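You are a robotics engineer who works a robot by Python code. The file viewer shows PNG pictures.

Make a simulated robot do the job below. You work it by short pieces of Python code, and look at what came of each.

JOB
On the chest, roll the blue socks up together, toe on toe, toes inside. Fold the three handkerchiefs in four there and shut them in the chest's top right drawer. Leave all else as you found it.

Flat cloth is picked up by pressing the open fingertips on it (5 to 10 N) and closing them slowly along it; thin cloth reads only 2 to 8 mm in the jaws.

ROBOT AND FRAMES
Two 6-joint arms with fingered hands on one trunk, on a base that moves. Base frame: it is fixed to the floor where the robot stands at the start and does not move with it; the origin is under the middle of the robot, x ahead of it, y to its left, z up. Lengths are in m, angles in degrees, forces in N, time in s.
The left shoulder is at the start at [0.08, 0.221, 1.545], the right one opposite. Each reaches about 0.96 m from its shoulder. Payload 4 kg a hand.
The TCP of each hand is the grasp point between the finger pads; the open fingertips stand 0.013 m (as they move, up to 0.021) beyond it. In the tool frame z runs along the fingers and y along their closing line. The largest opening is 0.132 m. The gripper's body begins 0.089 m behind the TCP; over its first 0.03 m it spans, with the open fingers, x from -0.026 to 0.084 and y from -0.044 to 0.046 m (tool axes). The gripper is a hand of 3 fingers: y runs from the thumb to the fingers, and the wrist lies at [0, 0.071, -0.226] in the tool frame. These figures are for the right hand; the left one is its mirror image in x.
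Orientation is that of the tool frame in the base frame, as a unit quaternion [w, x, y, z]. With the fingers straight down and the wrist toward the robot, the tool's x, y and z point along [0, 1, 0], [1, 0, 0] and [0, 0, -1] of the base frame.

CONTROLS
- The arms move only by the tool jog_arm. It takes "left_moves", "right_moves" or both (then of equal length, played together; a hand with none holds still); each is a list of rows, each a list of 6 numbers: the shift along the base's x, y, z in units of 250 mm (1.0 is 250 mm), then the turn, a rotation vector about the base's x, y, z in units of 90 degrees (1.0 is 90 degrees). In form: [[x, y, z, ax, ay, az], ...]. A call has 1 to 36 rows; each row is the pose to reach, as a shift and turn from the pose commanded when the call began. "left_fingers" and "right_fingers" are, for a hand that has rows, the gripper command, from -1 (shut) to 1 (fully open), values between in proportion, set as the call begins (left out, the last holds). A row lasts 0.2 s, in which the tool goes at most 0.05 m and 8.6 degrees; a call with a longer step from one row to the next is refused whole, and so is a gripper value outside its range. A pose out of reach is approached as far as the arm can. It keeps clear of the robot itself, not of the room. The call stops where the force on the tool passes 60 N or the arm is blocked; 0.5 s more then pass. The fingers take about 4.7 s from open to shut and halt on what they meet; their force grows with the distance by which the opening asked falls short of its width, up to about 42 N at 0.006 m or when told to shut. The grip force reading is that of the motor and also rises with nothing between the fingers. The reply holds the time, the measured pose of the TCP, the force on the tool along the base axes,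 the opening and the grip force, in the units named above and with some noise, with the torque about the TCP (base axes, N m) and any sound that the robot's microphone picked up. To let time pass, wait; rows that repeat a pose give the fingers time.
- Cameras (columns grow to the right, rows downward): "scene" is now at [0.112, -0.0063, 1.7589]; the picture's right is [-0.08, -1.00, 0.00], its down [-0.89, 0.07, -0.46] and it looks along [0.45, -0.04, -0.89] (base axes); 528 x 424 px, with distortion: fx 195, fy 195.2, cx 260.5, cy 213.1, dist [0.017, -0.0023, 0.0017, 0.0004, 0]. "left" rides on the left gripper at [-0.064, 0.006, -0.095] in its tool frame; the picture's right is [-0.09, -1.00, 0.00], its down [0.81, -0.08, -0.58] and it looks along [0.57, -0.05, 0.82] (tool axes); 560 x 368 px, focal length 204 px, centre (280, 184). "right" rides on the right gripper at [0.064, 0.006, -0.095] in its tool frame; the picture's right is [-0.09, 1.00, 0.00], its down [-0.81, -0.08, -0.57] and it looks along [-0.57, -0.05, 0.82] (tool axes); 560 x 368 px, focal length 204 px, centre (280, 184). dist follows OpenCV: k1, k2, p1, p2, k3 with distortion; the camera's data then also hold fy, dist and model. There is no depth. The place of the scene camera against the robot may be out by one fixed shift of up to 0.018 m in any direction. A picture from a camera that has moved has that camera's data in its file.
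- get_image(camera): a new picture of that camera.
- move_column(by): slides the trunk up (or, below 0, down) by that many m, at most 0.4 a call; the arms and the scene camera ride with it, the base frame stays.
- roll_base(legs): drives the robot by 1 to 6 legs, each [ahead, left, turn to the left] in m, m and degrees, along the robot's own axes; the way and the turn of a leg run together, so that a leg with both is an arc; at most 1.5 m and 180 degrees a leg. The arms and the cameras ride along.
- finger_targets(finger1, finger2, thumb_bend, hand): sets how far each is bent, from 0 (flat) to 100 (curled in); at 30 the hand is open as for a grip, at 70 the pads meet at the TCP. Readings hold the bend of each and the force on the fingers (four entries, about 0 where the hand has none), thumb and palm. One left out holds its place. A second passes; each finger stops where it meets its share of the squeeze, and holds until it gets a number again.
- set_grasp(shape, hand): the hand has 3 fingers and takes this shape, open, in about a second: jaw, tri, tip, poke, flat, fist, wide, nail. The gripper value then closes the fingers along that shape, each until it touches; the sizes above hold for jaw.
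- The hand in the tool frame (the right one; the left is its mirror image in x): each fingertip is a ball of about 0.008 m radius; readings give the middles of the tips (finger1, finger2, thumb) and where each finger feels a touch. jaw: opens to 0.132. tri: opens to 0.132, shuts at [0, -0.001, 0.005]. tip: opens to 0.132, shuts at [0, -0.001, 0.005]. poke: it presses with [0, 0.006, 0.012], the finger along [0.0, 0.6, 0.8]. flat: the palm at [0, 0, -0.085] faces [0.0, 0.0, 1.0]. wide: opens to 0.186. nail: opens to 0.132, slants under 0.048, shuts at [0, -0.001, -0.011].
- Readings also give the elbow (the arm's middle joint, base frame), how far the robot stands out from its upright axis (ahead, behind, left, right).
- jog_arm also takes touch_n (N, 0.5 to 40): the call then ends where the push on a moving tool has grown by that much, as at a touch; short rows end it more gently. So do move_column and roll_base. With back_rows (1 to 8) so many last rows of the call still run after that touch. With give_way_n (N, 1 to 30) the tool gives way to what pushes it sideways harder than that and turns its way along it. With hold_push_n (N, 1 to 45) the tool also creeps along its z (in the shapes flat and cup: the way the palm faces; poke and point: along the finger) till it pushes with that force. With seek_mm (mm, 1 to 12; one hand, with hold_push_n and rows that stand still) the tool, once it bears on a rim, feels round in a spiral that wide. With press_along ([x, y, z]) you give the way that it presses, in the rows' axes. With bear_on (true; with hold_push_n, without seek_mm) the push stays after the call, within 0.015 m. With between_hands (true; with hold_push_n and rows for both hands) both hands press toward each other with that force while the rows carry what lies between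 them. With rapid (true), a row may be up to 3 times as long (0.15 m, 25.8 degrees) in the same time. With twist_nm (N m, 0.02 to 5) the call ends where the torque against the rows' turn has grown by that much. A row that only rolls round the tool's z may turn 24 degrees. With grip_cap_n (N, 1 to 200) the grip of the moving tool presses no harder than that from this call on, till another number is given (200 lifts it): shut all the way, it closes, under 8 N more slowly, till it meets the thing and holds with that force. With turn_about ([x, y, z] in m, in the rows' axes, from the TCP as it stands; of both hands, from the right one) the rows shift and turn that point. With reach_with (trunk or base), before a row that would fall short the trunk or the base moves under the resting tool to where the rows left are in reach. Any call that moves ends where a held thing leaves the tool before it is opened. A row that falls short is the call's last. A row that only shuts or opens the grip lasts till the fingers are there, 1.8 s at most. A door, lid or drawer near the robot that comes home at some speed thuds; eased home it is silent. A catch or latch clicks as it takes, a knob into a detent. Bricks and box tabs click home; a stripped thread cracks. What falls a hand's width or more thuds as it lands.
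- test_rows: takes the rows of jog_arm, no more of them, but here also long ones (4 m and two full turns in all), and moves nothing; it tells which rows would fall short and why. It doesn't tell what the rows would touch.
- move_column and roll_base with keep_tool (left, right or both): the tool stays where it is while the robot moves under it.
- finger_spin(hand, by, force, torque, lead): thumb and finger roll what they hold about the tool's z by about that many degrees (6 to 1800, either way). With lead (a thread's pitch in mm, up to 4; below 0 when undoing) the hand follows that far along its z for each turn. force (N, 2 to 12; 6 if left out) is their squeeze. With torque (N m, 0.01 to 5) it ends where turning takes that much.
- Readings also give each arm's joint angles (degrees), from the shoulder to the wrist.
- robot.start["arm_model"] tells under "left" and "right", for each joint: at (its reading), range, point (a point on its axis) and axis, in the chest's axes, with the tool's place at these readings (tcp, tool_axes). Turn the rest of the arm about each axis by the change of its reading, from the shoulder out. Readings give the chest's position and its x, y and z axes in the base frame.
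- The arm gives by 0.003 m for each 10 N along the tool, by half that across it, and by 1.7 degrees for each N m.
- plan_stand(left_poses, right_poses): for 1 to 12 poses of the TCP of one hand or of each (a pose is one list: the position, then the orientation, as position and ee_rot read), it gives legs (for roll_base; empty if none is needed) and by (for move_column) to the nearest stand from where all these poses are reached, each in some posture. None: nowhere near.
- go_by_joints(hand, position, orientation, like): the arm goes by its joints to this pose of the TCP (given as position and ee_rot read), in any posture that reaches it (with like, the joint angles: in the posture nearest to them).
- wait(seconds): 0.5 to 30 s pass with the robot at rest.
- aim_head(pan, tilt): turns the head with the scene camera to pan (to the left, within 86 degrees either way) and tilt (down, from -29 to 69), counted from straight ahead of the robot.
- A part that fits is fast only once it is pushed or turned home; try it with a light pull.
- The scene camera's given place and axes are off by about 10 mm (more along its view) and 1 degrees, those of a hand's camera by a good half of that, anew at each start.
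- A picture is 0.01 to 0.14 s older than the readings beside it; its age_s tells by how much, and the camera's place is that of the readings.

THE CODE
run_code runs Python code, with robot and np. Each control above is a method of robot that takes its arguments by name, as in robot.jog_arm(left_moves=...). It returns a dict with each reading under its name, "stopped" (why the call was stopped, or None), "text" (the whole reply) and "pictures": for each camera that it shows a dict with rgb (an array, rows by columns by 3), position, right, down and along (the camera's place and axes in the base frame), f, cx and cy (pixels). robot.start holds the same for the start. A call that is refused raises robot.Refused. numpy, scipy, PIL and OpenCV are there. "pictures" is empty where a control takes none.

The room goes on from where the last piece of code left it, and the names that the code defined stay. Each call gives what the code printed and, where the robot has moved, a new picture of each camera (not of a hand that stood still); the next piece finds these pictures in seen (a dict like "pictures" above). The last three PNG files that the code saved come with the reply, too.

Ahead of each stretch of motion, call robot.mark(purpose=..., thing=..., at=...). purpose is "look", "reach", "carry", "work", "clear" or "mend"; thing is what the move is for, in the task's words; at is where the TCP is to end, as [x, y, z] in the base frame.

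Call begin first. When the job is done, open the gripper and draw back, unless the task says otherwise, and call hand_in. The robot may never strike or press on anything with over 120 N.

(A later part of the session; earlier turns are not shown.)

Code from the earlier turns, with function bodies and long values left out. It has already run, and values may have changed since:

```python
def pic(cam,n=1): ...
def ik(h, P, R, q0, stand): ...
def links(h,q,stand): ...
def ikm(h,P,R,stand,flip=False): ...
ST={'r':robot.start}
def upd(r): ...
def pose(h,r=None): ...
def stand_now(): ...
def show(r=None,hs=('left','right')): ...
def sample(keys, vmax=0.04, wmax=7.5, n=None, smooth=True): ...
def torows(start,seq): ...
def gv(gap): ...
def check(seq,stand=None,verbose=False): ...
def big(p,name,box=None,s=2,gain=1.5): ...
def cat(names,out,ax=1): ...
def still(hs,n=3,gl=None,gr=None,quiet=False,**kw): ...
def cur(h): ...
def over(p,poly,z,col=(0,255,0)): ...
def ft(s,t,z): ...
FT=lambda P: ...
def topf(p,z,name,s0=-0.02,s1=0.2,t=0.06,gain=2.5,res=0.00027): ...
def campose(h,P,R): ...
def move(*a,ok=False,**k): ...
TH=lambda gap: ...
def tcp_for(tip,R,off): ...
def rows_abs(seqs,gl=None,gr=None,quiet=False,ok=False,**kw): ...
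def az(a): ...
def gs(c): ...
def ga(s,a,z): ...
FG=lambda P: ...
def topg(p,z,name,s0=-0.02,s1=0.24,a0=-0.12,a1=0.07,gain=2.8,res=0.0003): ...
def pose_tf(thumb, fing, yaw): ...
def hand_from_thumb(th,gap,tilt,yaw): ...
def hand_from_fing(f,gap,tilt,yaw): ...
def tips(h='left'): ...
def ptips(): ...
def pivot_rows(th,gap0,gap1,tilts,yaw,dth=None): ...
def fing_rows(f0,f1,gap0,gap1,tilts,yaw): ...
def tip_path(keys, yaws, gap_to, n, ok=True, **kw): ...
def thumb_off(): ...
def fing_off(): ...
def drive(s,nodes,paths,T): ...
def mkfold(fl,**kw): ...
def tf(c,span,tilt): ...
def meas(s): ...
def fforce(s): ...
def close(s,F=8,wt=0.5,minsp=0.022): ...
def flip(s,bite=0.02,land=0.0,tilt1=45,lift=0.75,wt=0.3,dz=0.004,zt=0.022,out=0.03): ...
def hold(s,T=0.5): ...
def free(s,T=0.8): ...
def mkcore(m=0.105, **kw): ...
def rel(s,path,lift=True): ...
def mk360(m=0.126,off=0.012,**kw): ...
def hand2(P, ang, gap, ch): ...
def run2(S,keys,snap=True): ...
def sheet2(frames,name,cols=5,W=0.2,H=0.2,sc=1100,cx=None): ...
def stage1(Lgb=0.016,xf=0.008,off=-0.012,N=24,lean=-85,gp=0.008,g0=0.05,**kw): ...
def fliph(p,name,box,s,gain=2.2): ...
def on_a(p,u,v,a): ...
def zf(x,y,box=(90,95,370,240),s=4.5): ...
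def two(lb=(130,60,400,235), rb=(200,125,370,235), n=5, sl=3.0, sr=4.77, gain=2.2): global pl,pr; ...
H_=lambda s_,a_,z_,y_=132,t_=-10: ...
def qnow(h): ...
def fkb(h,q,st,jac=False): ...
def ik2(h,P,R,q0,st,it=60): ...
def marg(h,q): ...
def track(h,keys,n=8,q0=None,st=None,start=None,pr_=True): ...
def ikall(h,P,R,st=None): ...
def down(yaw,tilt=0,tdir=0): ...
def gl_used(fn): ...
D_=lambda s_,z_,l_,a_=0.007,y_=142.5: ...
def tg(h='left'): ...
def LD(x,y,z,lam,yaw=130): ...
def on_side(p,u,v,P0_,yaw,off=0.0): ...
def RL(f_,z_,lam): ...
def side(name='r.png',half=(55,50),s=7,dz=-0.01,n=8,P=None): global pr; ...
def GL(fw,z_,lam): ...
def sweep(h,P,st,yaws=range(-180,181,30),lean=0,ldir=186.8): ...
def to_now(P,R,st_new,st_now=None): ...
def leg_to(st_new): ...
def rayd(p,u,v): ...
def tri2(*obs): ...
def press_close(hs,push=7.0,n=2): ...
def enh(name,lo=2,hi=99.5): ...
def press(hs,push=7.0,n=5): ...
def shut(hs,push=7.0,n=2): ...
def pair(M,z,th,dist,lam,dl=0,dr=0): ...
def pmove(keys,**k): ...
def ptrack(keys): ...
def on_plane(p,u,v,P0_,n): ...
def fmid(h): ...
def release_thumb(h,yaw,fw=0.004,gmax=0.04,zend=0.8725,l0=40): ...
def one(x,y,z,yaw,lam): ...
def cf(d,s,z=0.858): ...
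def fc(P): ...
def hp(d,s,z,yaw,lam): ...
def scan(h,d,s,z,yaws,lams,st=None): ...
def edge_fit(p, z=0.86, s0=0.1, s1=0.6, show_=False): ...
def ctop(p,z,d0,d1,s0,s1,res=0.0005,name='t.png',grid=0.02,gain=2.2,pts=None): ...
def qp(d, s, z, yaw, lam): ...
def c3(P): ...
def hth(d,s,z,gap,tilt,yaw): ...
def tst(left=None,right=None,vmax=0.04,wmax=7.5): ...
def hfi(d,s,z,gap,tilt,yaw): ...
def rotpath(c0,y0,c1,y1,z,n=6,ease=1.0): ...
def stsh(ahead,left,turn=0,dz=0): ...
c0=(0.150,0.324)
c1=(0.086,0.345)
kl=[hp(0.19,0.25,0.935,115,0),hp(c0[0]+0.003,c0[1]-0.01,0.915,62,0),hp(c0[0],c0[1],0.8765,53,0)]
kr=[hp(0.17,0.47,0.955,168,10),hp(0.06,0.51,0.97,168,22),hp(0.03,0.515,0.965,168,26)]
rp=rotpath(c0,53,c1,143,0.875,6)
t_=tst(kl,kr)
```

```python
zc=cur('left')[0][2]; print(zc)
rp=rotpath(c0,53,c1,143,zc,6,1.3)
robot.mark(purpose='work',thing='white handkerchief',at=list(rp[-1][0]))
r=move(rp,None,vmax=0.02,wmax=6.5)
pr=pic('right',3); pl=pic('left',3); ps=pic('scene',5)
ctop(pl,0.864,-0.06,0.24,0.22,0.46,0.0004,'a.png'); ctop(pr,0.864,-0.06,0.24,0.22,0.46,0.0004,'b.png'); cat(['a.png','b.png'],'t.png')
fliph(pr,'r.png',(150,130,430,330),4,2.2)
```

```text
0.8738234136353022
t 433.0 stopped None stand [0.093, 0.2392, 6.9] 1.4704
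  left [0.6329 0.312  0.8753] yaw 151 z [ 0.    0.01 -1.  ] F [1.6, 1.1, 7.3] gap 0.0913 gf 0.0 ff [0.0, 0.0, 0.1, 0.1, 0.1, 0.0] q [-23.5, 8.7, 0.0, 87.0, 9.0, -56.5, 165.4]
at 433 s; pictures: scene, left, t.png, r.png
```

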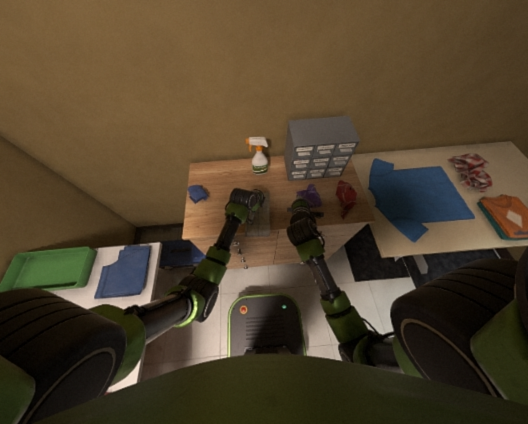

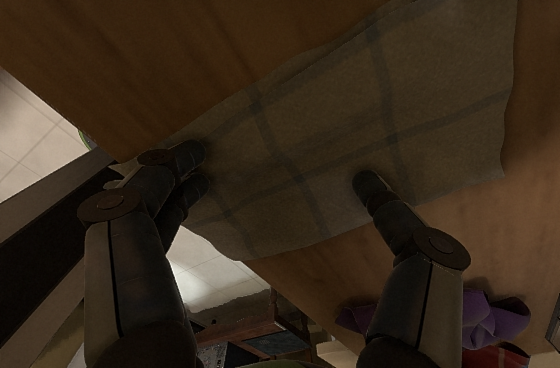

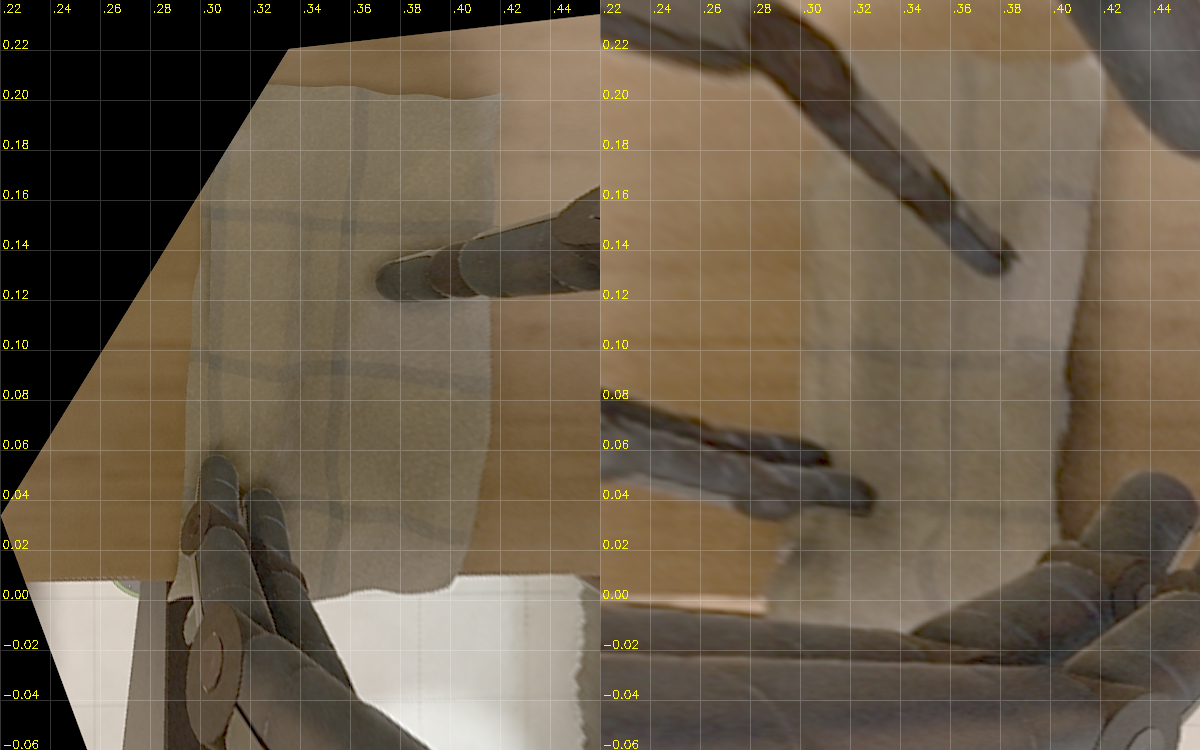

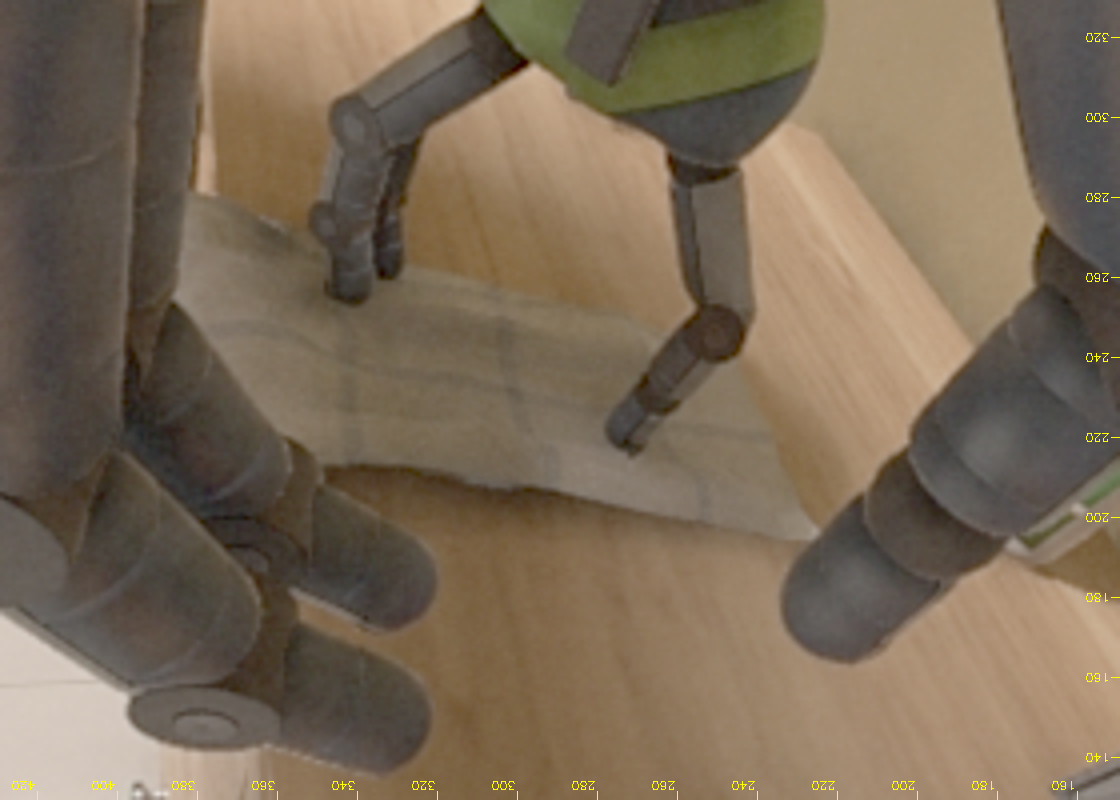

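```python
kl=[hp(0.088,0.335,0.915,141,0),hp(0.09,0.20,0.95,130,8),hp(0.08,0.13,0.955,122,12),hp(0.08,0.125,0.955,121,12)]
kr=[qp(0.0,0.50,0.95,170,34),qp(-0.04,0.44,0.90,174,54),qp(-0.045,0.36,0.86,177,72),qp(-0.018,0.349,0.857,177,76)]
track('left',kl); track('right',kr); t_=tst(kl,kr); print(t_)
if 'short' not in t_:
    robot.mark(purpose='reach',thing='white handkerchief',at=list(qp(-0.012,0.349,0.858,177,76)[0]))
    r=move(kl,kr,gl=0.06,gr=0.05,vmax=0.03,quiet=True)
    pr=pic('right',3); pl=pic('left',3)
    big(pr,'r.png',(150,40,420,320),3,2.2); big(pl,'l.png',(290,40,560,320),3,2.2); cat(['l.png','r.png'],'t.png')
    print([c3(t) for t in tips('right')])
```

```text
left [0.632 0.321 0.915] [-22   9  93  11 -64 163] err 0.000 dq 1 margin 7 elbow [0.24 0.44 1.11] wrist [0.57 0.36 1.14]
   left [0.615 0.455 0.95 ] [  1   3 104  36 -75 131] err 0.000 dq 4 margin 13 elbow [0.2  0.48 1.1 ] wrist [0.54 0.52 1.16]
   left [0.595 0.523 0.955] [ 14   3 103  48 -86 115] err 0.000 dq 2 margin 29 elbow [0.2  0.49 1.1 ] wrist [0.52 0.61 1.16]
   left [0.594 0.528 0.955] [ 15   4 103  49 -87 114] err 0.000 dq 0 margin 28 elbow [0.21 0.49 1.1 ] wrist [0.52 0.62 1.16]
   right [0.566 0.145 0.954] [ -27  -26  119  -59  -40 -117] err 0.000 dq 3 margin 27 elbow [ 0.1  -0.04  1.12] wrist [0.38 0.15 1.1 ]
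   right [0.517 0.199 0.903] [ -53  -26   99 -105  -61  -67] err 0.000 dq 8 margin 29 elbow [ 0.14 -0.08  1.12] wrist [0.29 0.19 0.98]
   right [0.5   0.277 0.862] [ -68   -9   64 -120  -87  -49] err 0.000 dq 6 margin 28 elbow [0.2  0.01 1.09] wrist [0.26 0.25 0.86]
   right [0.525 0.292 0.858] [ -63   -3   53 -126  -89  -43] err 0.000 dq 2 margin 26 elbow [0.21 0.05 1.09] wrist [0.29 0.27 0.84]
every row is in reach
[array([-0.0279,  0.3607,  0.826 ]), array([-0.0257,  0.3373,  0.8251]), array([-0.012 ,  0.3494,  0.8907])]
at 437 s; pictures: scene, right, left, t.png
```

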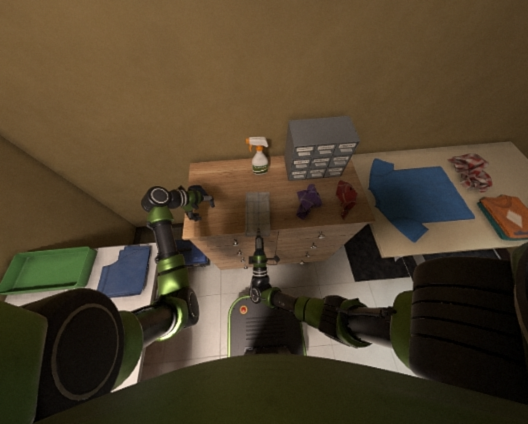

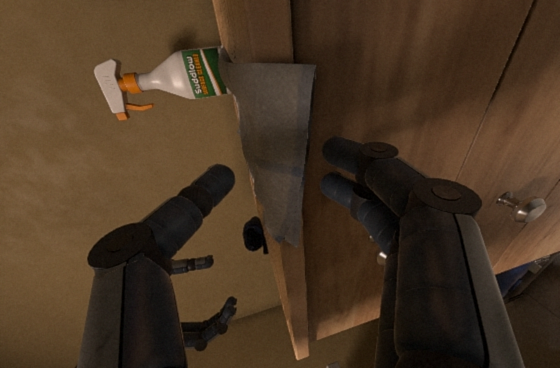

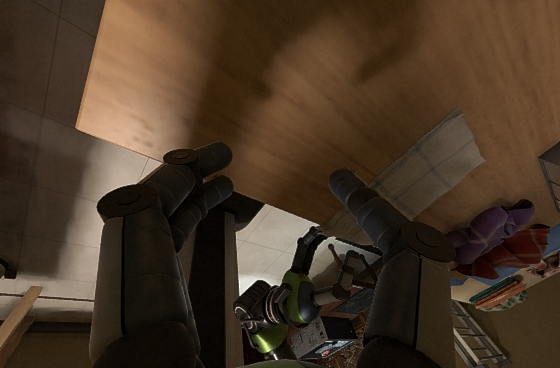

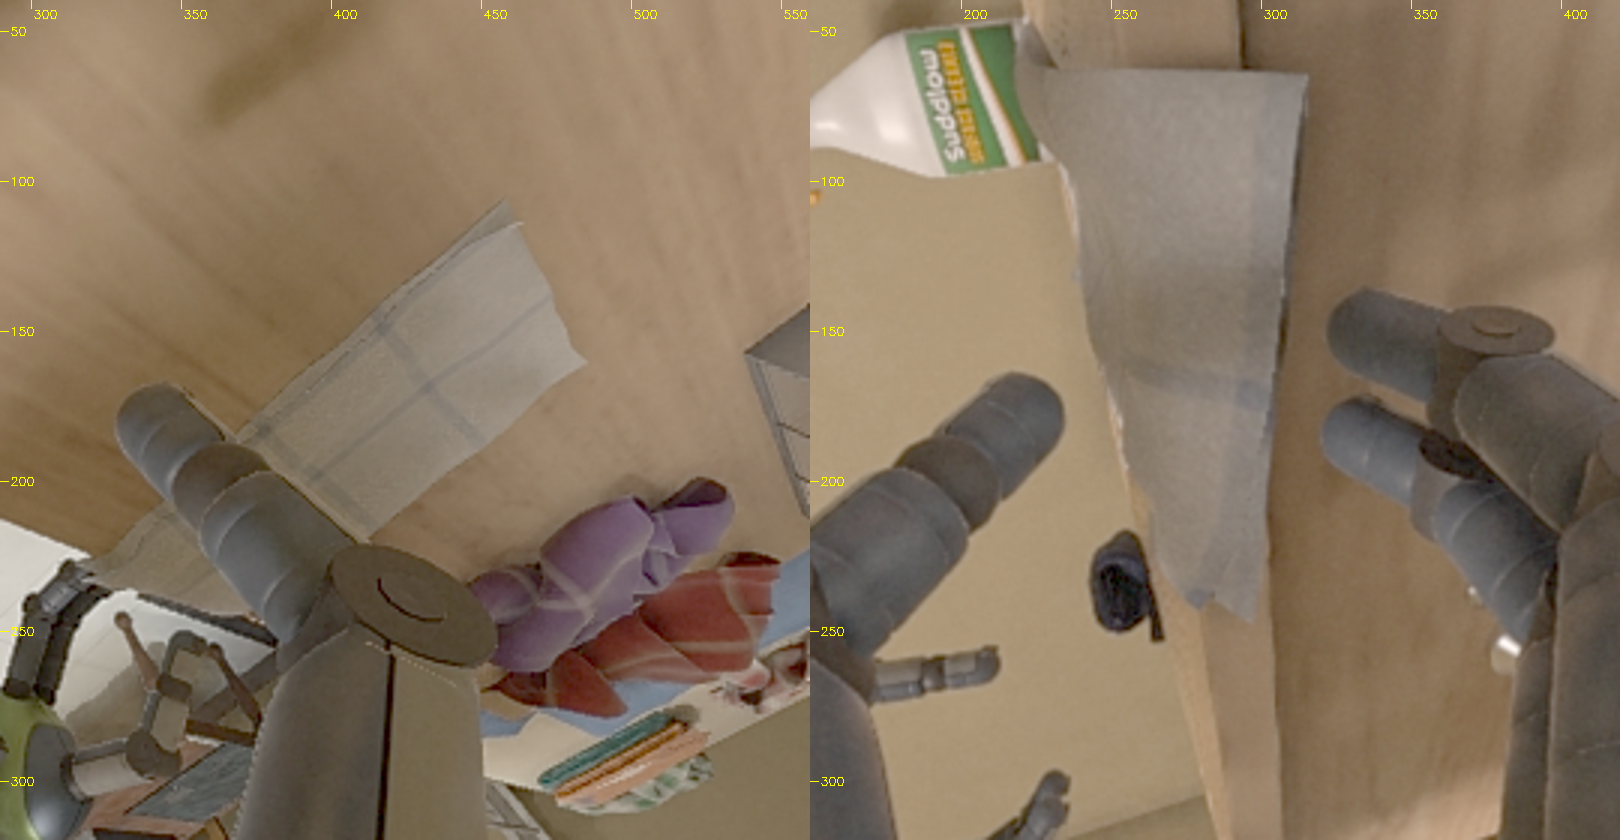

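```python
dd=[-0.010,-0.006,-0.006,-0.0065,-0.007,-0.008,-0.009,-0.010,-0.011,-0.011,-0.011]
zz=[0.854,0.853,0.854,0.855,0.856,0.857,0.858,0.859,0.860,0.860,0.860]
sr=[qp(d,0.349,z,177,76) for d,z in zip(dd,zz)]
r=rows_abs({'right':sr},gr=0.0)
pr=pic('right',2); big(pr,'r.png',(150,40,420,320),3,2.2)
kr=[qp(-0.013,0.349,0.88,177,68),qp(0.025,0.351,0.928,177,46),qp(0.105,0.355,0.962,176,10)]
print(tst(None,kr+[qp(0.146,0.357,0.925,176,-12),qp(0.172,0.358,0.886,176,-26)],0.025))
```

```text
t 439.2 stopped None stand [0.093, 0.2392, 6.9] 1.4703
  right [0.5308 0.2928 0.862 ] yaw -174 z [ 0.96  0.09 -0.25] F [0.9, 1.0, 0.6] gap 0.0 gf 20.2 ff [0.0, 0.1, 0.1, 0.0, 0.0, 0.0] q [-61.8, -3.7, 0.0, 54.7, -126.5, -87.7, -44.2]
every row is in reach
at 439 s; pictures: scene, right, r.png
```

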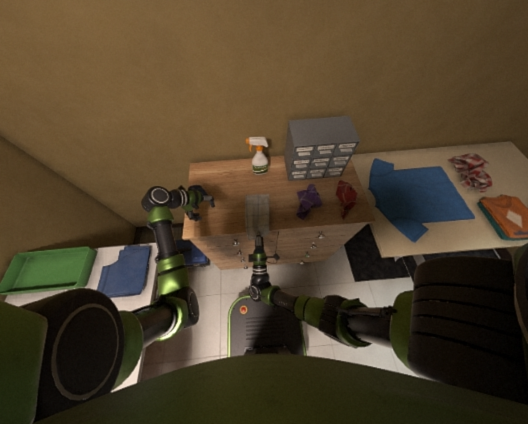

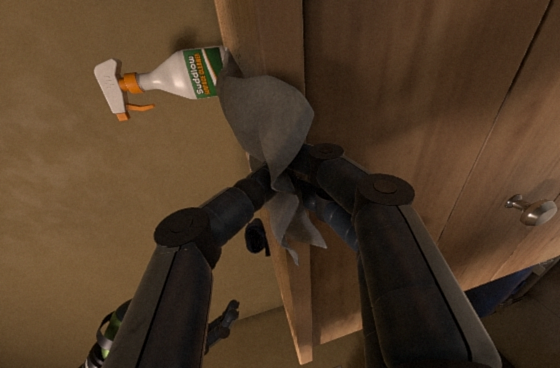

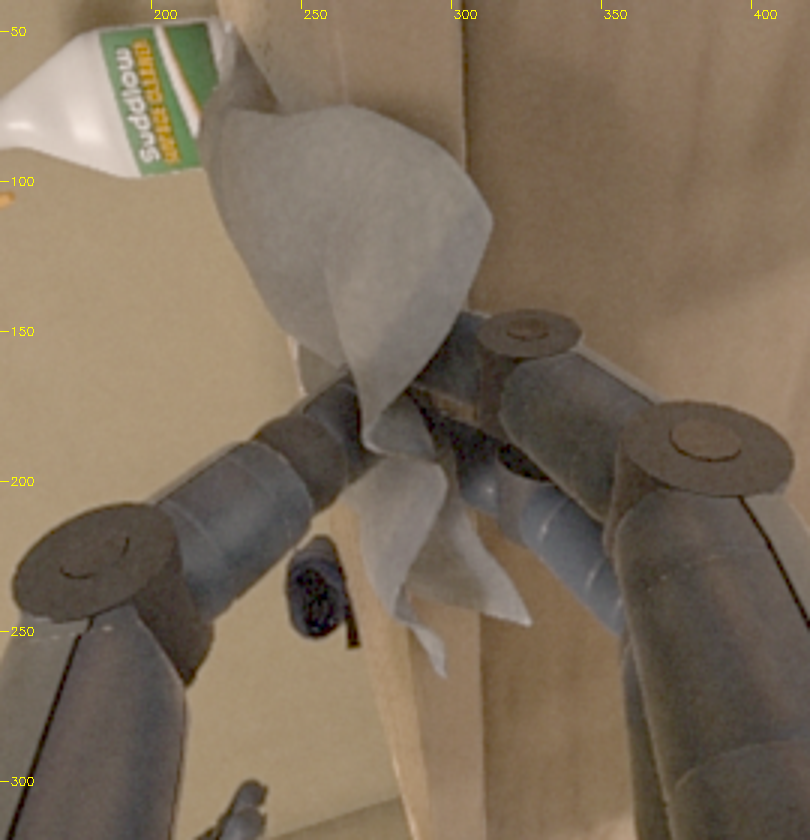

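```python
robot.mark(purpose='work',thing='white handkerchief',at=list(cf(0.172,0.358,0.886)))
r=move(None,kr,vmax=0.025)
pr=pic('right',3); pl=pic('left',3)
ctop(pl,0.864,0.0,0.26,0.24,0.48,0.0004,'a.png'); ctop(pr,0.864,0.0,0.26,0.24,0.48,0.0004,'b.png'); cat(['a.png','b.png'],'t.png')
big(pr,'r.png',(130,40,420,320),3,2.2); big(pl,'l.png',(290,40,560,320),3,2.2); cat(['l.png','r.png'],'u.png')
```

```text
t 441.9 stopped None stand [0.093, 0.2392, 6.9] 1.4703
  right [0.6502 0.3042 0.9677] yaw -176 z [ 0.17  0.01 -0.98] F [-0.3, -0.4, 0.0] gap 0.0 gf 19.6 ff [0.0, 0.0, 0.1, 0.1, 0.0, 0.0] q [-31.1, 8.4, 0.0, 100.3, -27.6, -66.5, -145.1]
at 442 s; pictures: scene, right, t.png, u.png
```

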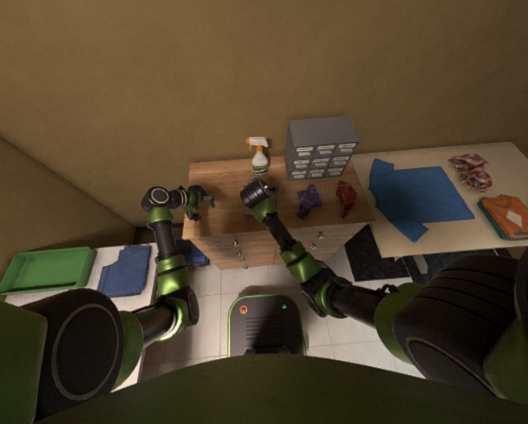

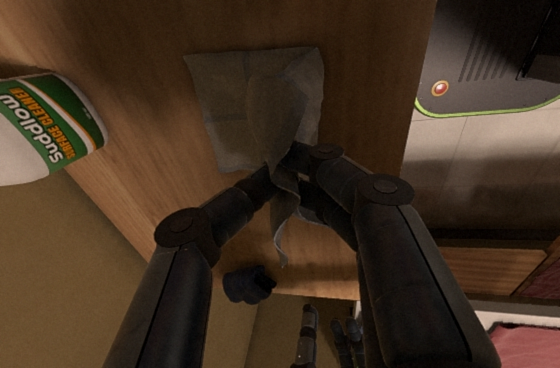

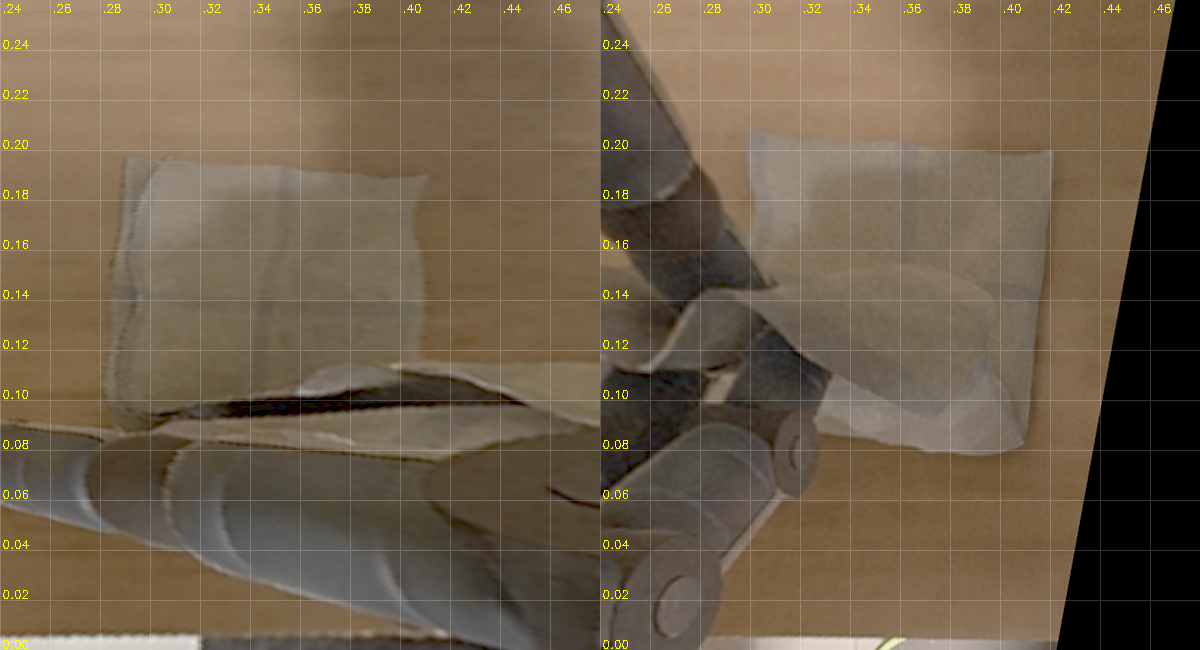

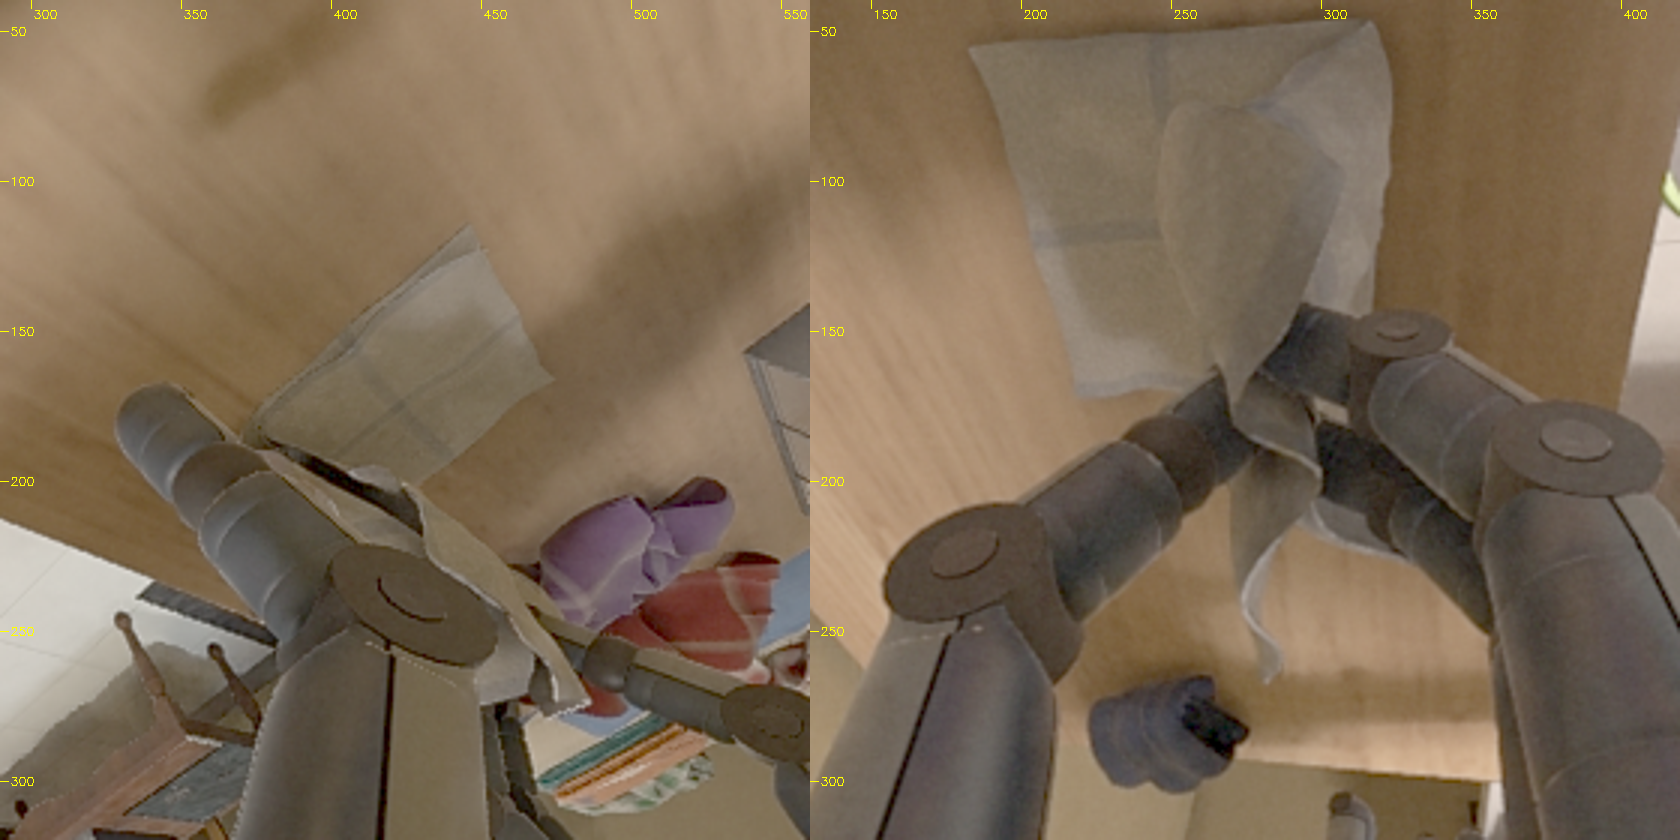

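```python
kr=[qp(0.137,0.356,0.928,176,-12),qp(0.160,0.357,0.888,176,-28)]
print(tst(None,kr,0.02))
r=move(None,kr,vmax=0.02)
pr=pic('right',3); pl=pic('left',3)
ctop(pl,0.866,0.0,0.26,0.24,0.48,0.0004,'a.png'); ctop(pr,0.866,0.0,0.26,0.24,0.48,0.0004,'b.png'); cat(['a.png','b.png'],'t.png')
big(pr,'r.png',(130,0,420,280),3,2.2); big(pl,'l.png',(340,70,540,230),5,2.2); cat(['l.png','r.png'],'u.png')
```

```text
every row is in reach
t 443.8 stopped None stand [0.093, 0.2392, 6.9] 1.4703
  right [0.7084 0.3111 0.8934] yaw -175 z [-0.47 -0.03 -0.88] F [0.0, 0.3, -0.3] gap 0.0 gf 19.9 ff [0.0, 0.0, 0.0, 0.1, 0.1, 0.1] q [-20.2, 43.3, 0.0, 36.8, -4.7, -69.0, -156.0]
at 444 s; pictures: scene, right, t.png, u.png
```

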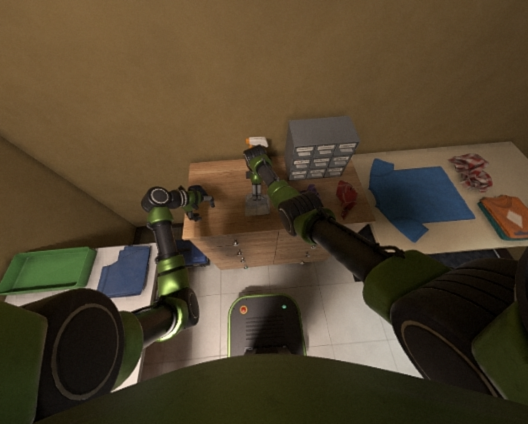

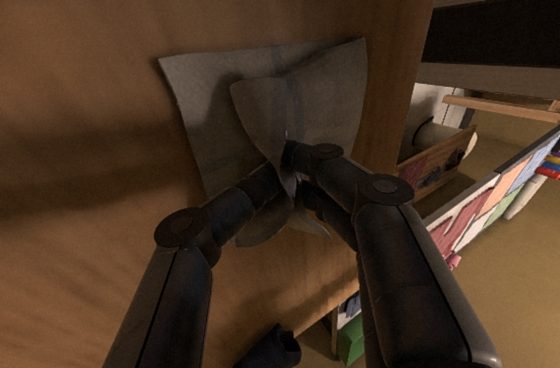

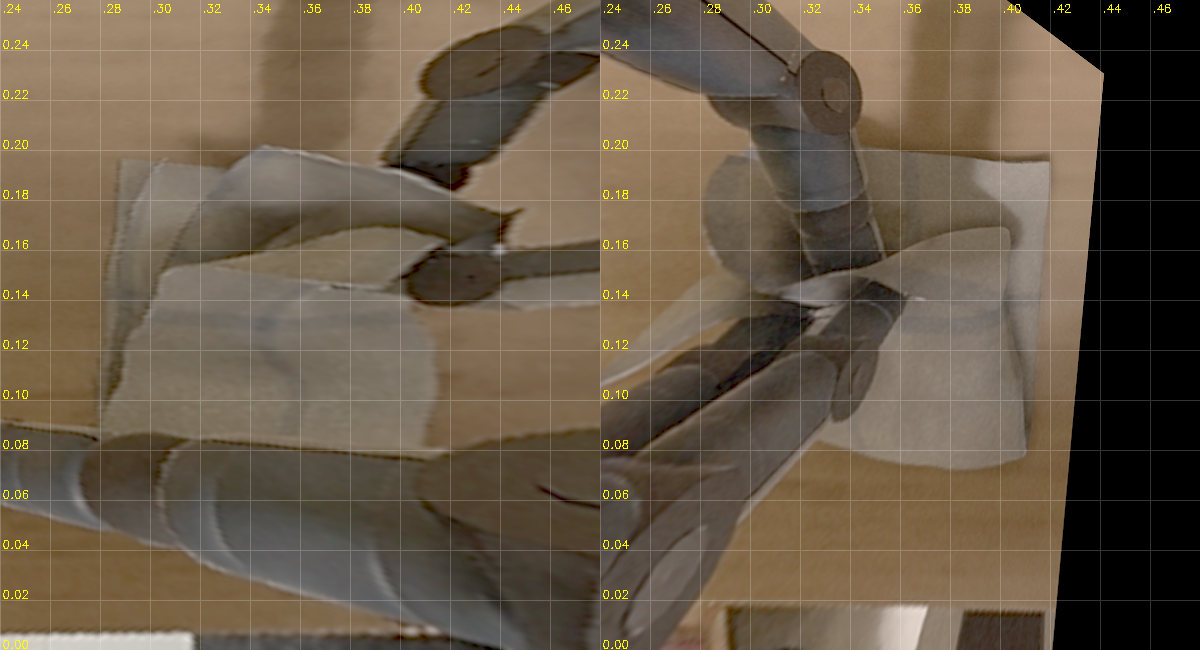

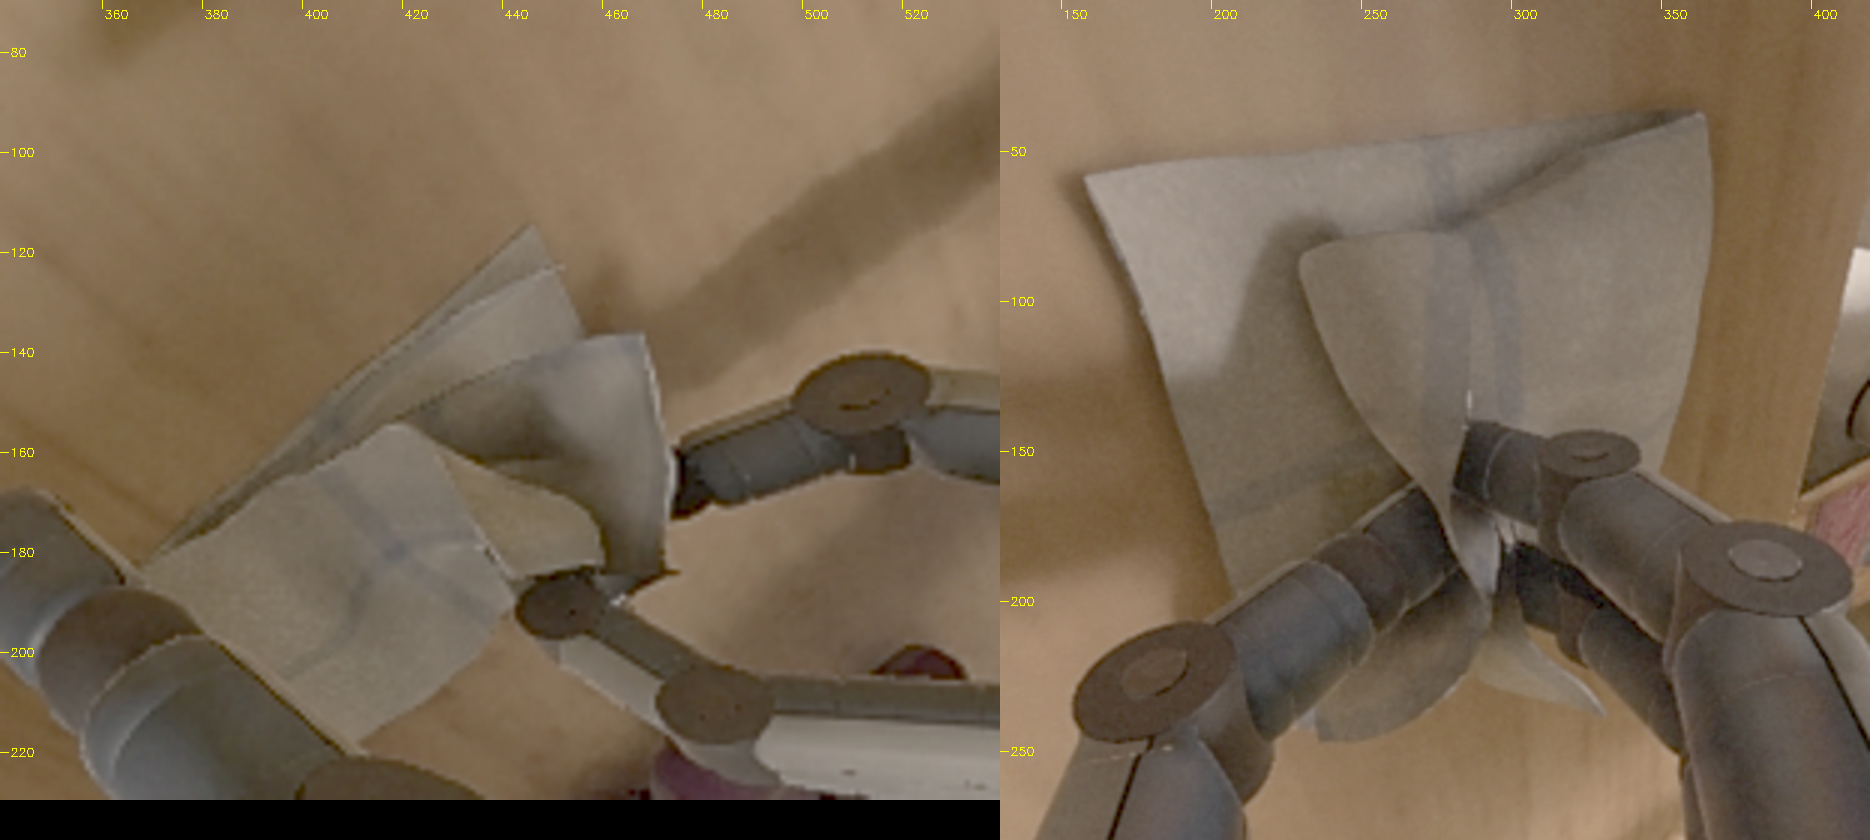

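```python
robot.mark(purpose='clear',thing='white handkerchief',at=list(cf(0.22,0.357,0.93)))
f0=c3(fmid('right')); print(f0); sq=[]
ds=[0.002,0.006,0.012,0.019,0.027,0.035,0.043,0.050,0.053,0.053]
zs=[f0[2],f0[2]-0.002,0.886,0.883,0.880,0.879,0.879,0.882,0.897,0.92]
tl=[22,15,8,1,-5,-9,-10,-10,-10,-10]
for k in range(10): sq.append(hfi(f0[0]+ds[k],f0[1],zs[k],min(0.025,0.0056*(k+1)),tl[k],176))
r=rows_abs({'right':sq},gr=0.025)
pr=pic('right',3); pl=pic('left',3)
ctop(pl,0.866,0.0,0.26,0.24,0.48,0.0004,'a.png'); ctop(pr,0.866,0.0,0.26,0.24,0.48,0.0004,'b.png'); cat(['a.png','b.png'],'t.png')
big(pr,'r.png',(270,0,560,280),3,2.2); big(pl,'l.png',(340,70,540,230),5,2.2); cat(['l.png','r.png'],'u.png')
```

```text
[0.1514 0.3553 0.8937]
t 446.3 stopped None stand [0.093, 0.2392, 6.9] 1.4703
  right [0.7687 0.3196 0.9285] yaw -176 z [ 0.17  0.01 -0.98] F [-0.1, -0.2, -0.4] gap 0.0241 gf 0.1 ff [0.1, 0.1, 0.1, 0.1, 0.0, 0.0] q [-24.6, 24.5, 0.0, 70.9, -26.6, -51.8, -144.8]
at 446 s; pictures: scene, right, t.png, u.png
```

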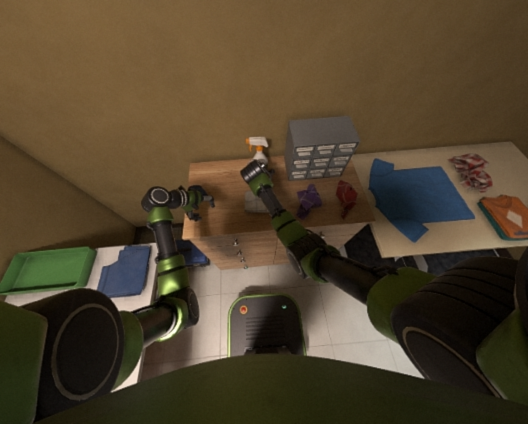

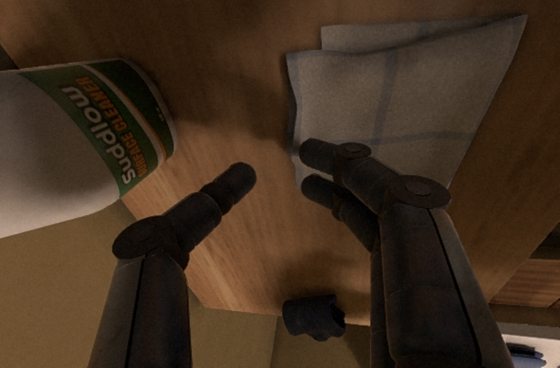

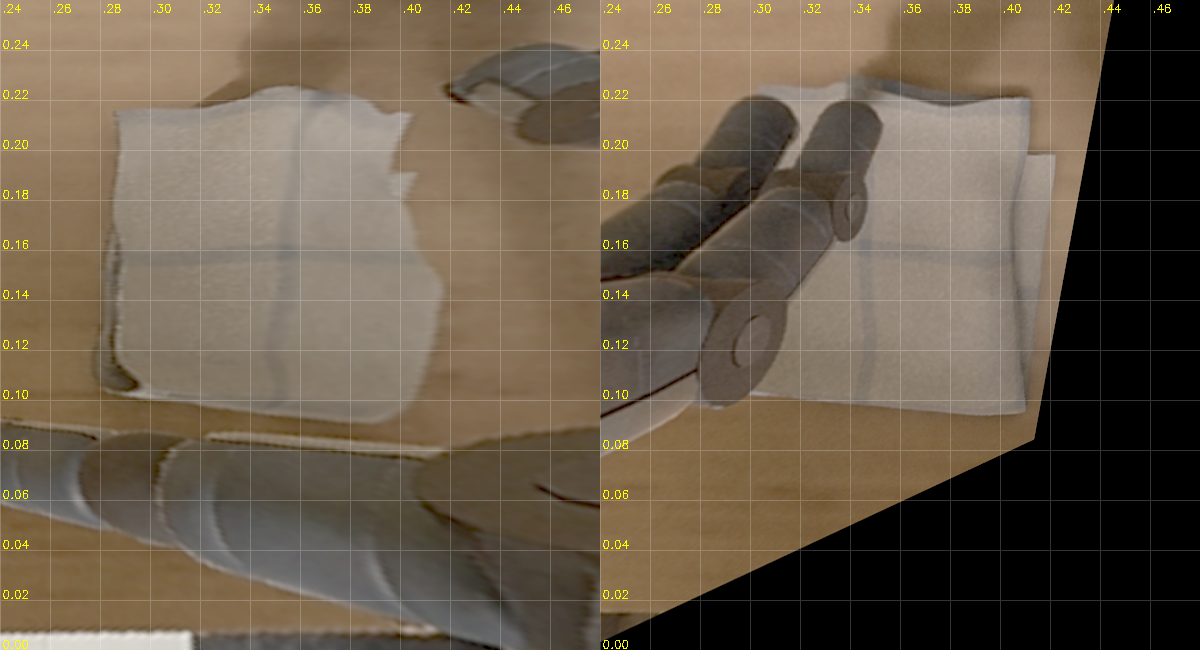

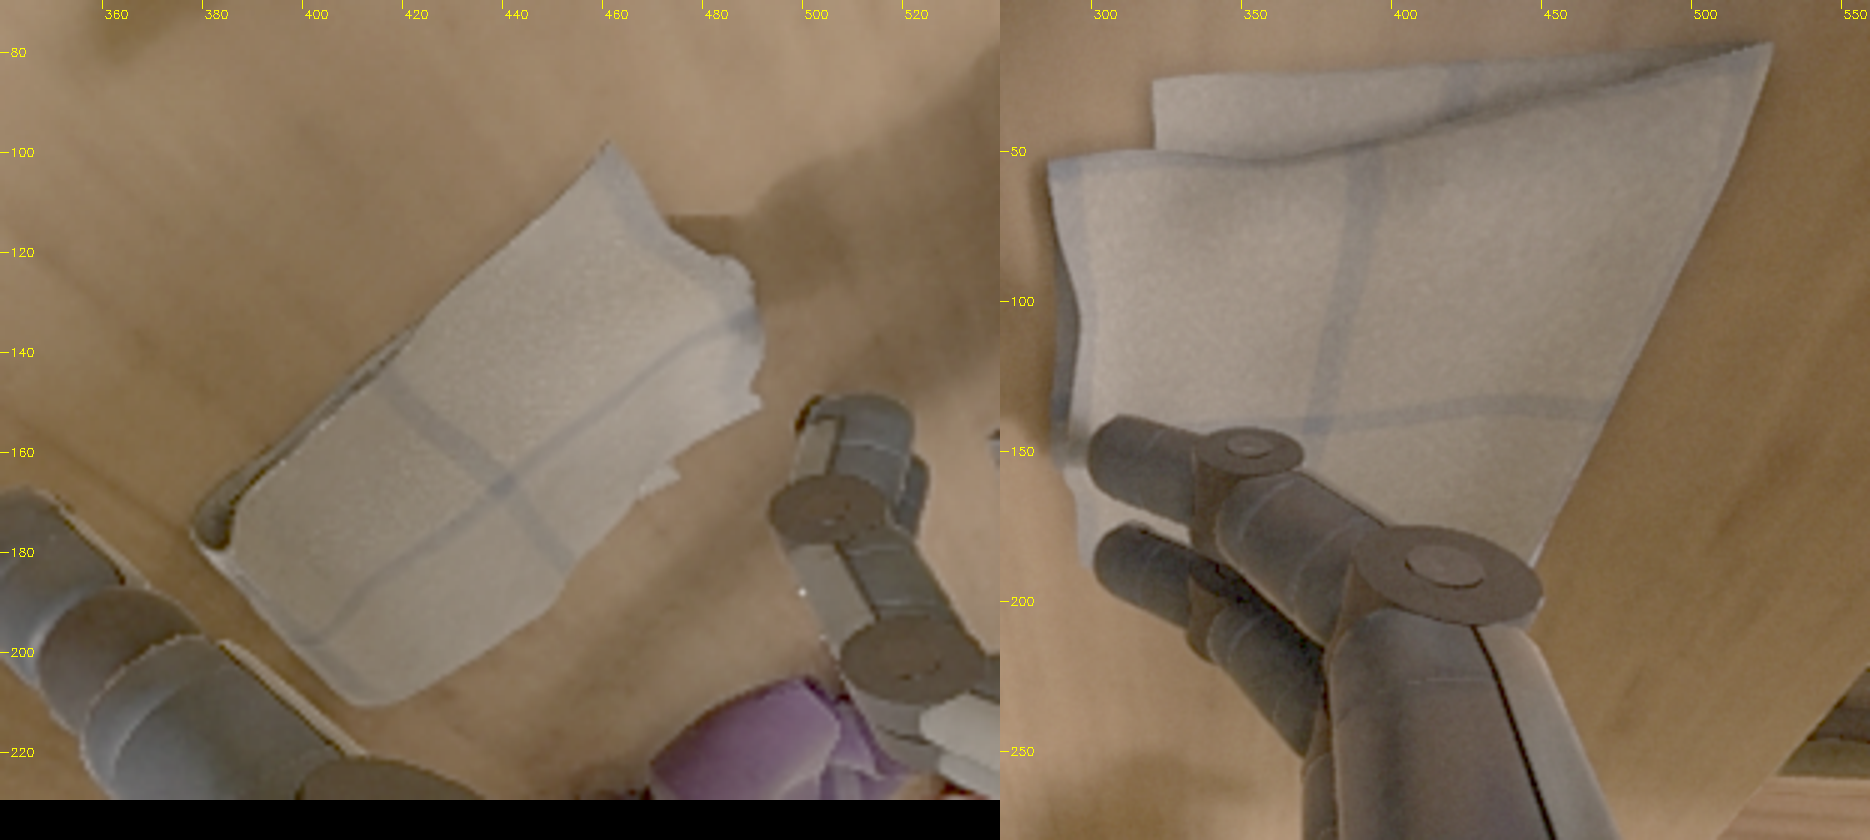

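```python
kl=[hp(0.11,0.20,0.945,108,6),hp(0.15,0.325,0.92,96,0),hp(0.156,0.352,0.879,92,0)]
kr=[hp(0.17,0.45,0.965,168,10),hp(0.12,0.56,0.975,155,8),hp(0.115,0.575,0.975,150,6)]
track('left',kl+[hp(0.11,0.30,0.876,95,0),hp(0.085,0.135,0.876,95,0)]); track('right',kr); t_=tst(kl,kr); print(t_)
if 'short' not in t_:
    robot.mark(purpose='reach',thing='white handkerchief',at=list(kl[-1][0]))
    r=move(kl,kr,gl=0.06,gr=0.06,vmax=0.03,quiet=True)
    press(['left'],5.0,3)
    zc=cur('left')[0][2]; print(zc)
    robot.mark(purpose='carry',thing='white handkerchief',at=list(cf(0.085,0.135,zc)))
    r=move([hp(0.105,0.29,zc,94,0),hp(0.085,0.135,zc,95,0)],None,vmax=0.026)
    pr=pic('right',4); pl=pic('left',3); ps=pic('scene',4)
    big(pr,'r.png',None,2,2.4); ctop(pr,0.875,0.0,0.30,0.48,0.74,0.0004,'a.png',gain=2.6); ctop(pl,0.866,0.0,0.20,0.04,0.24,0.0004,'b.png'); cat(['a.png','b.png'],'t.png')
```

```text
left [0.635 0.458 0.945] [  2  11  94  43 -89 113] err 0.000 dq 2 margin 26 elbow [0.26 0.49 1.11] wrist [0.59 0.54 1.16]
   left [0.692 0.34  0.92 ] [-14  24  73  37 -82 111] err 0.000 dq 3 margin 27 elbow [0.33 0.45 1.14] wrist [0.67 0.41 1.15]
   left [0.702 0.314 0.879] [-16  27  60  39 -76 104] err 0.000 dq 2 margin 34 elbow [0.35 0.44 1.16] wrist [0.69 0.38 1.1 ]
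   left [0.649 0.359 0.876] [-12  16  77  38 -81 106] err 0.000 dq 2 margin 34 elbow [0.29 0.46 1.12] wrist [0.63 0.43 1.1 ]
   left [0.601 0.519 0.876] [  8  11  84  40 -95  92] err 0.000 dq 3 margin 20 elbow [0.25 0.5  1.11] wrist [0.58 0.59 1.1 ]
   right [0.73  0.219 0.965] [ -18   13   93  -24  -62 -149] err 0.000 dq 3 margin 23 elbow [0.31 0.08 1.11] wrist [0.62 0.23 1.17]
   right [0.697 0.103 0.975] [  -7    6  105  -24  -69 -149] err 0.000 dq 2 margin 23 elbow [0.28 0.05 1.1 ] wrist [0.6  0.13 1.19]
   right [0.694 0.088 0.975] [  -6    7  105  -25  -72 -147] err 0.000 dq 0 margin 23 elbow [0.28 0.05 1.1 ] wrist [0.61 0.12 1.19]
every row is in reach
pressed {'left': (0.8764, 5.4)}
0.8756585440013086
t 454.1 stopped None stand [0.093, 0.2392, 6.9] 1.4703
  left [0.6002 0.5181 0.8765] yaw 103 z [-0.    0.01 -1.  ] F [-0.5, -2.1, 7.4] gap 0.0599 gf 0.0 ff [0.0, 0.1, 0.0, 0.0, 0.1, 0.0] q [8.0, 10.3, 0.0, 85.2, 39.8, -95.3, 91.9]
at 454 s; pictures: scene, right, left, r.png, t.png
```

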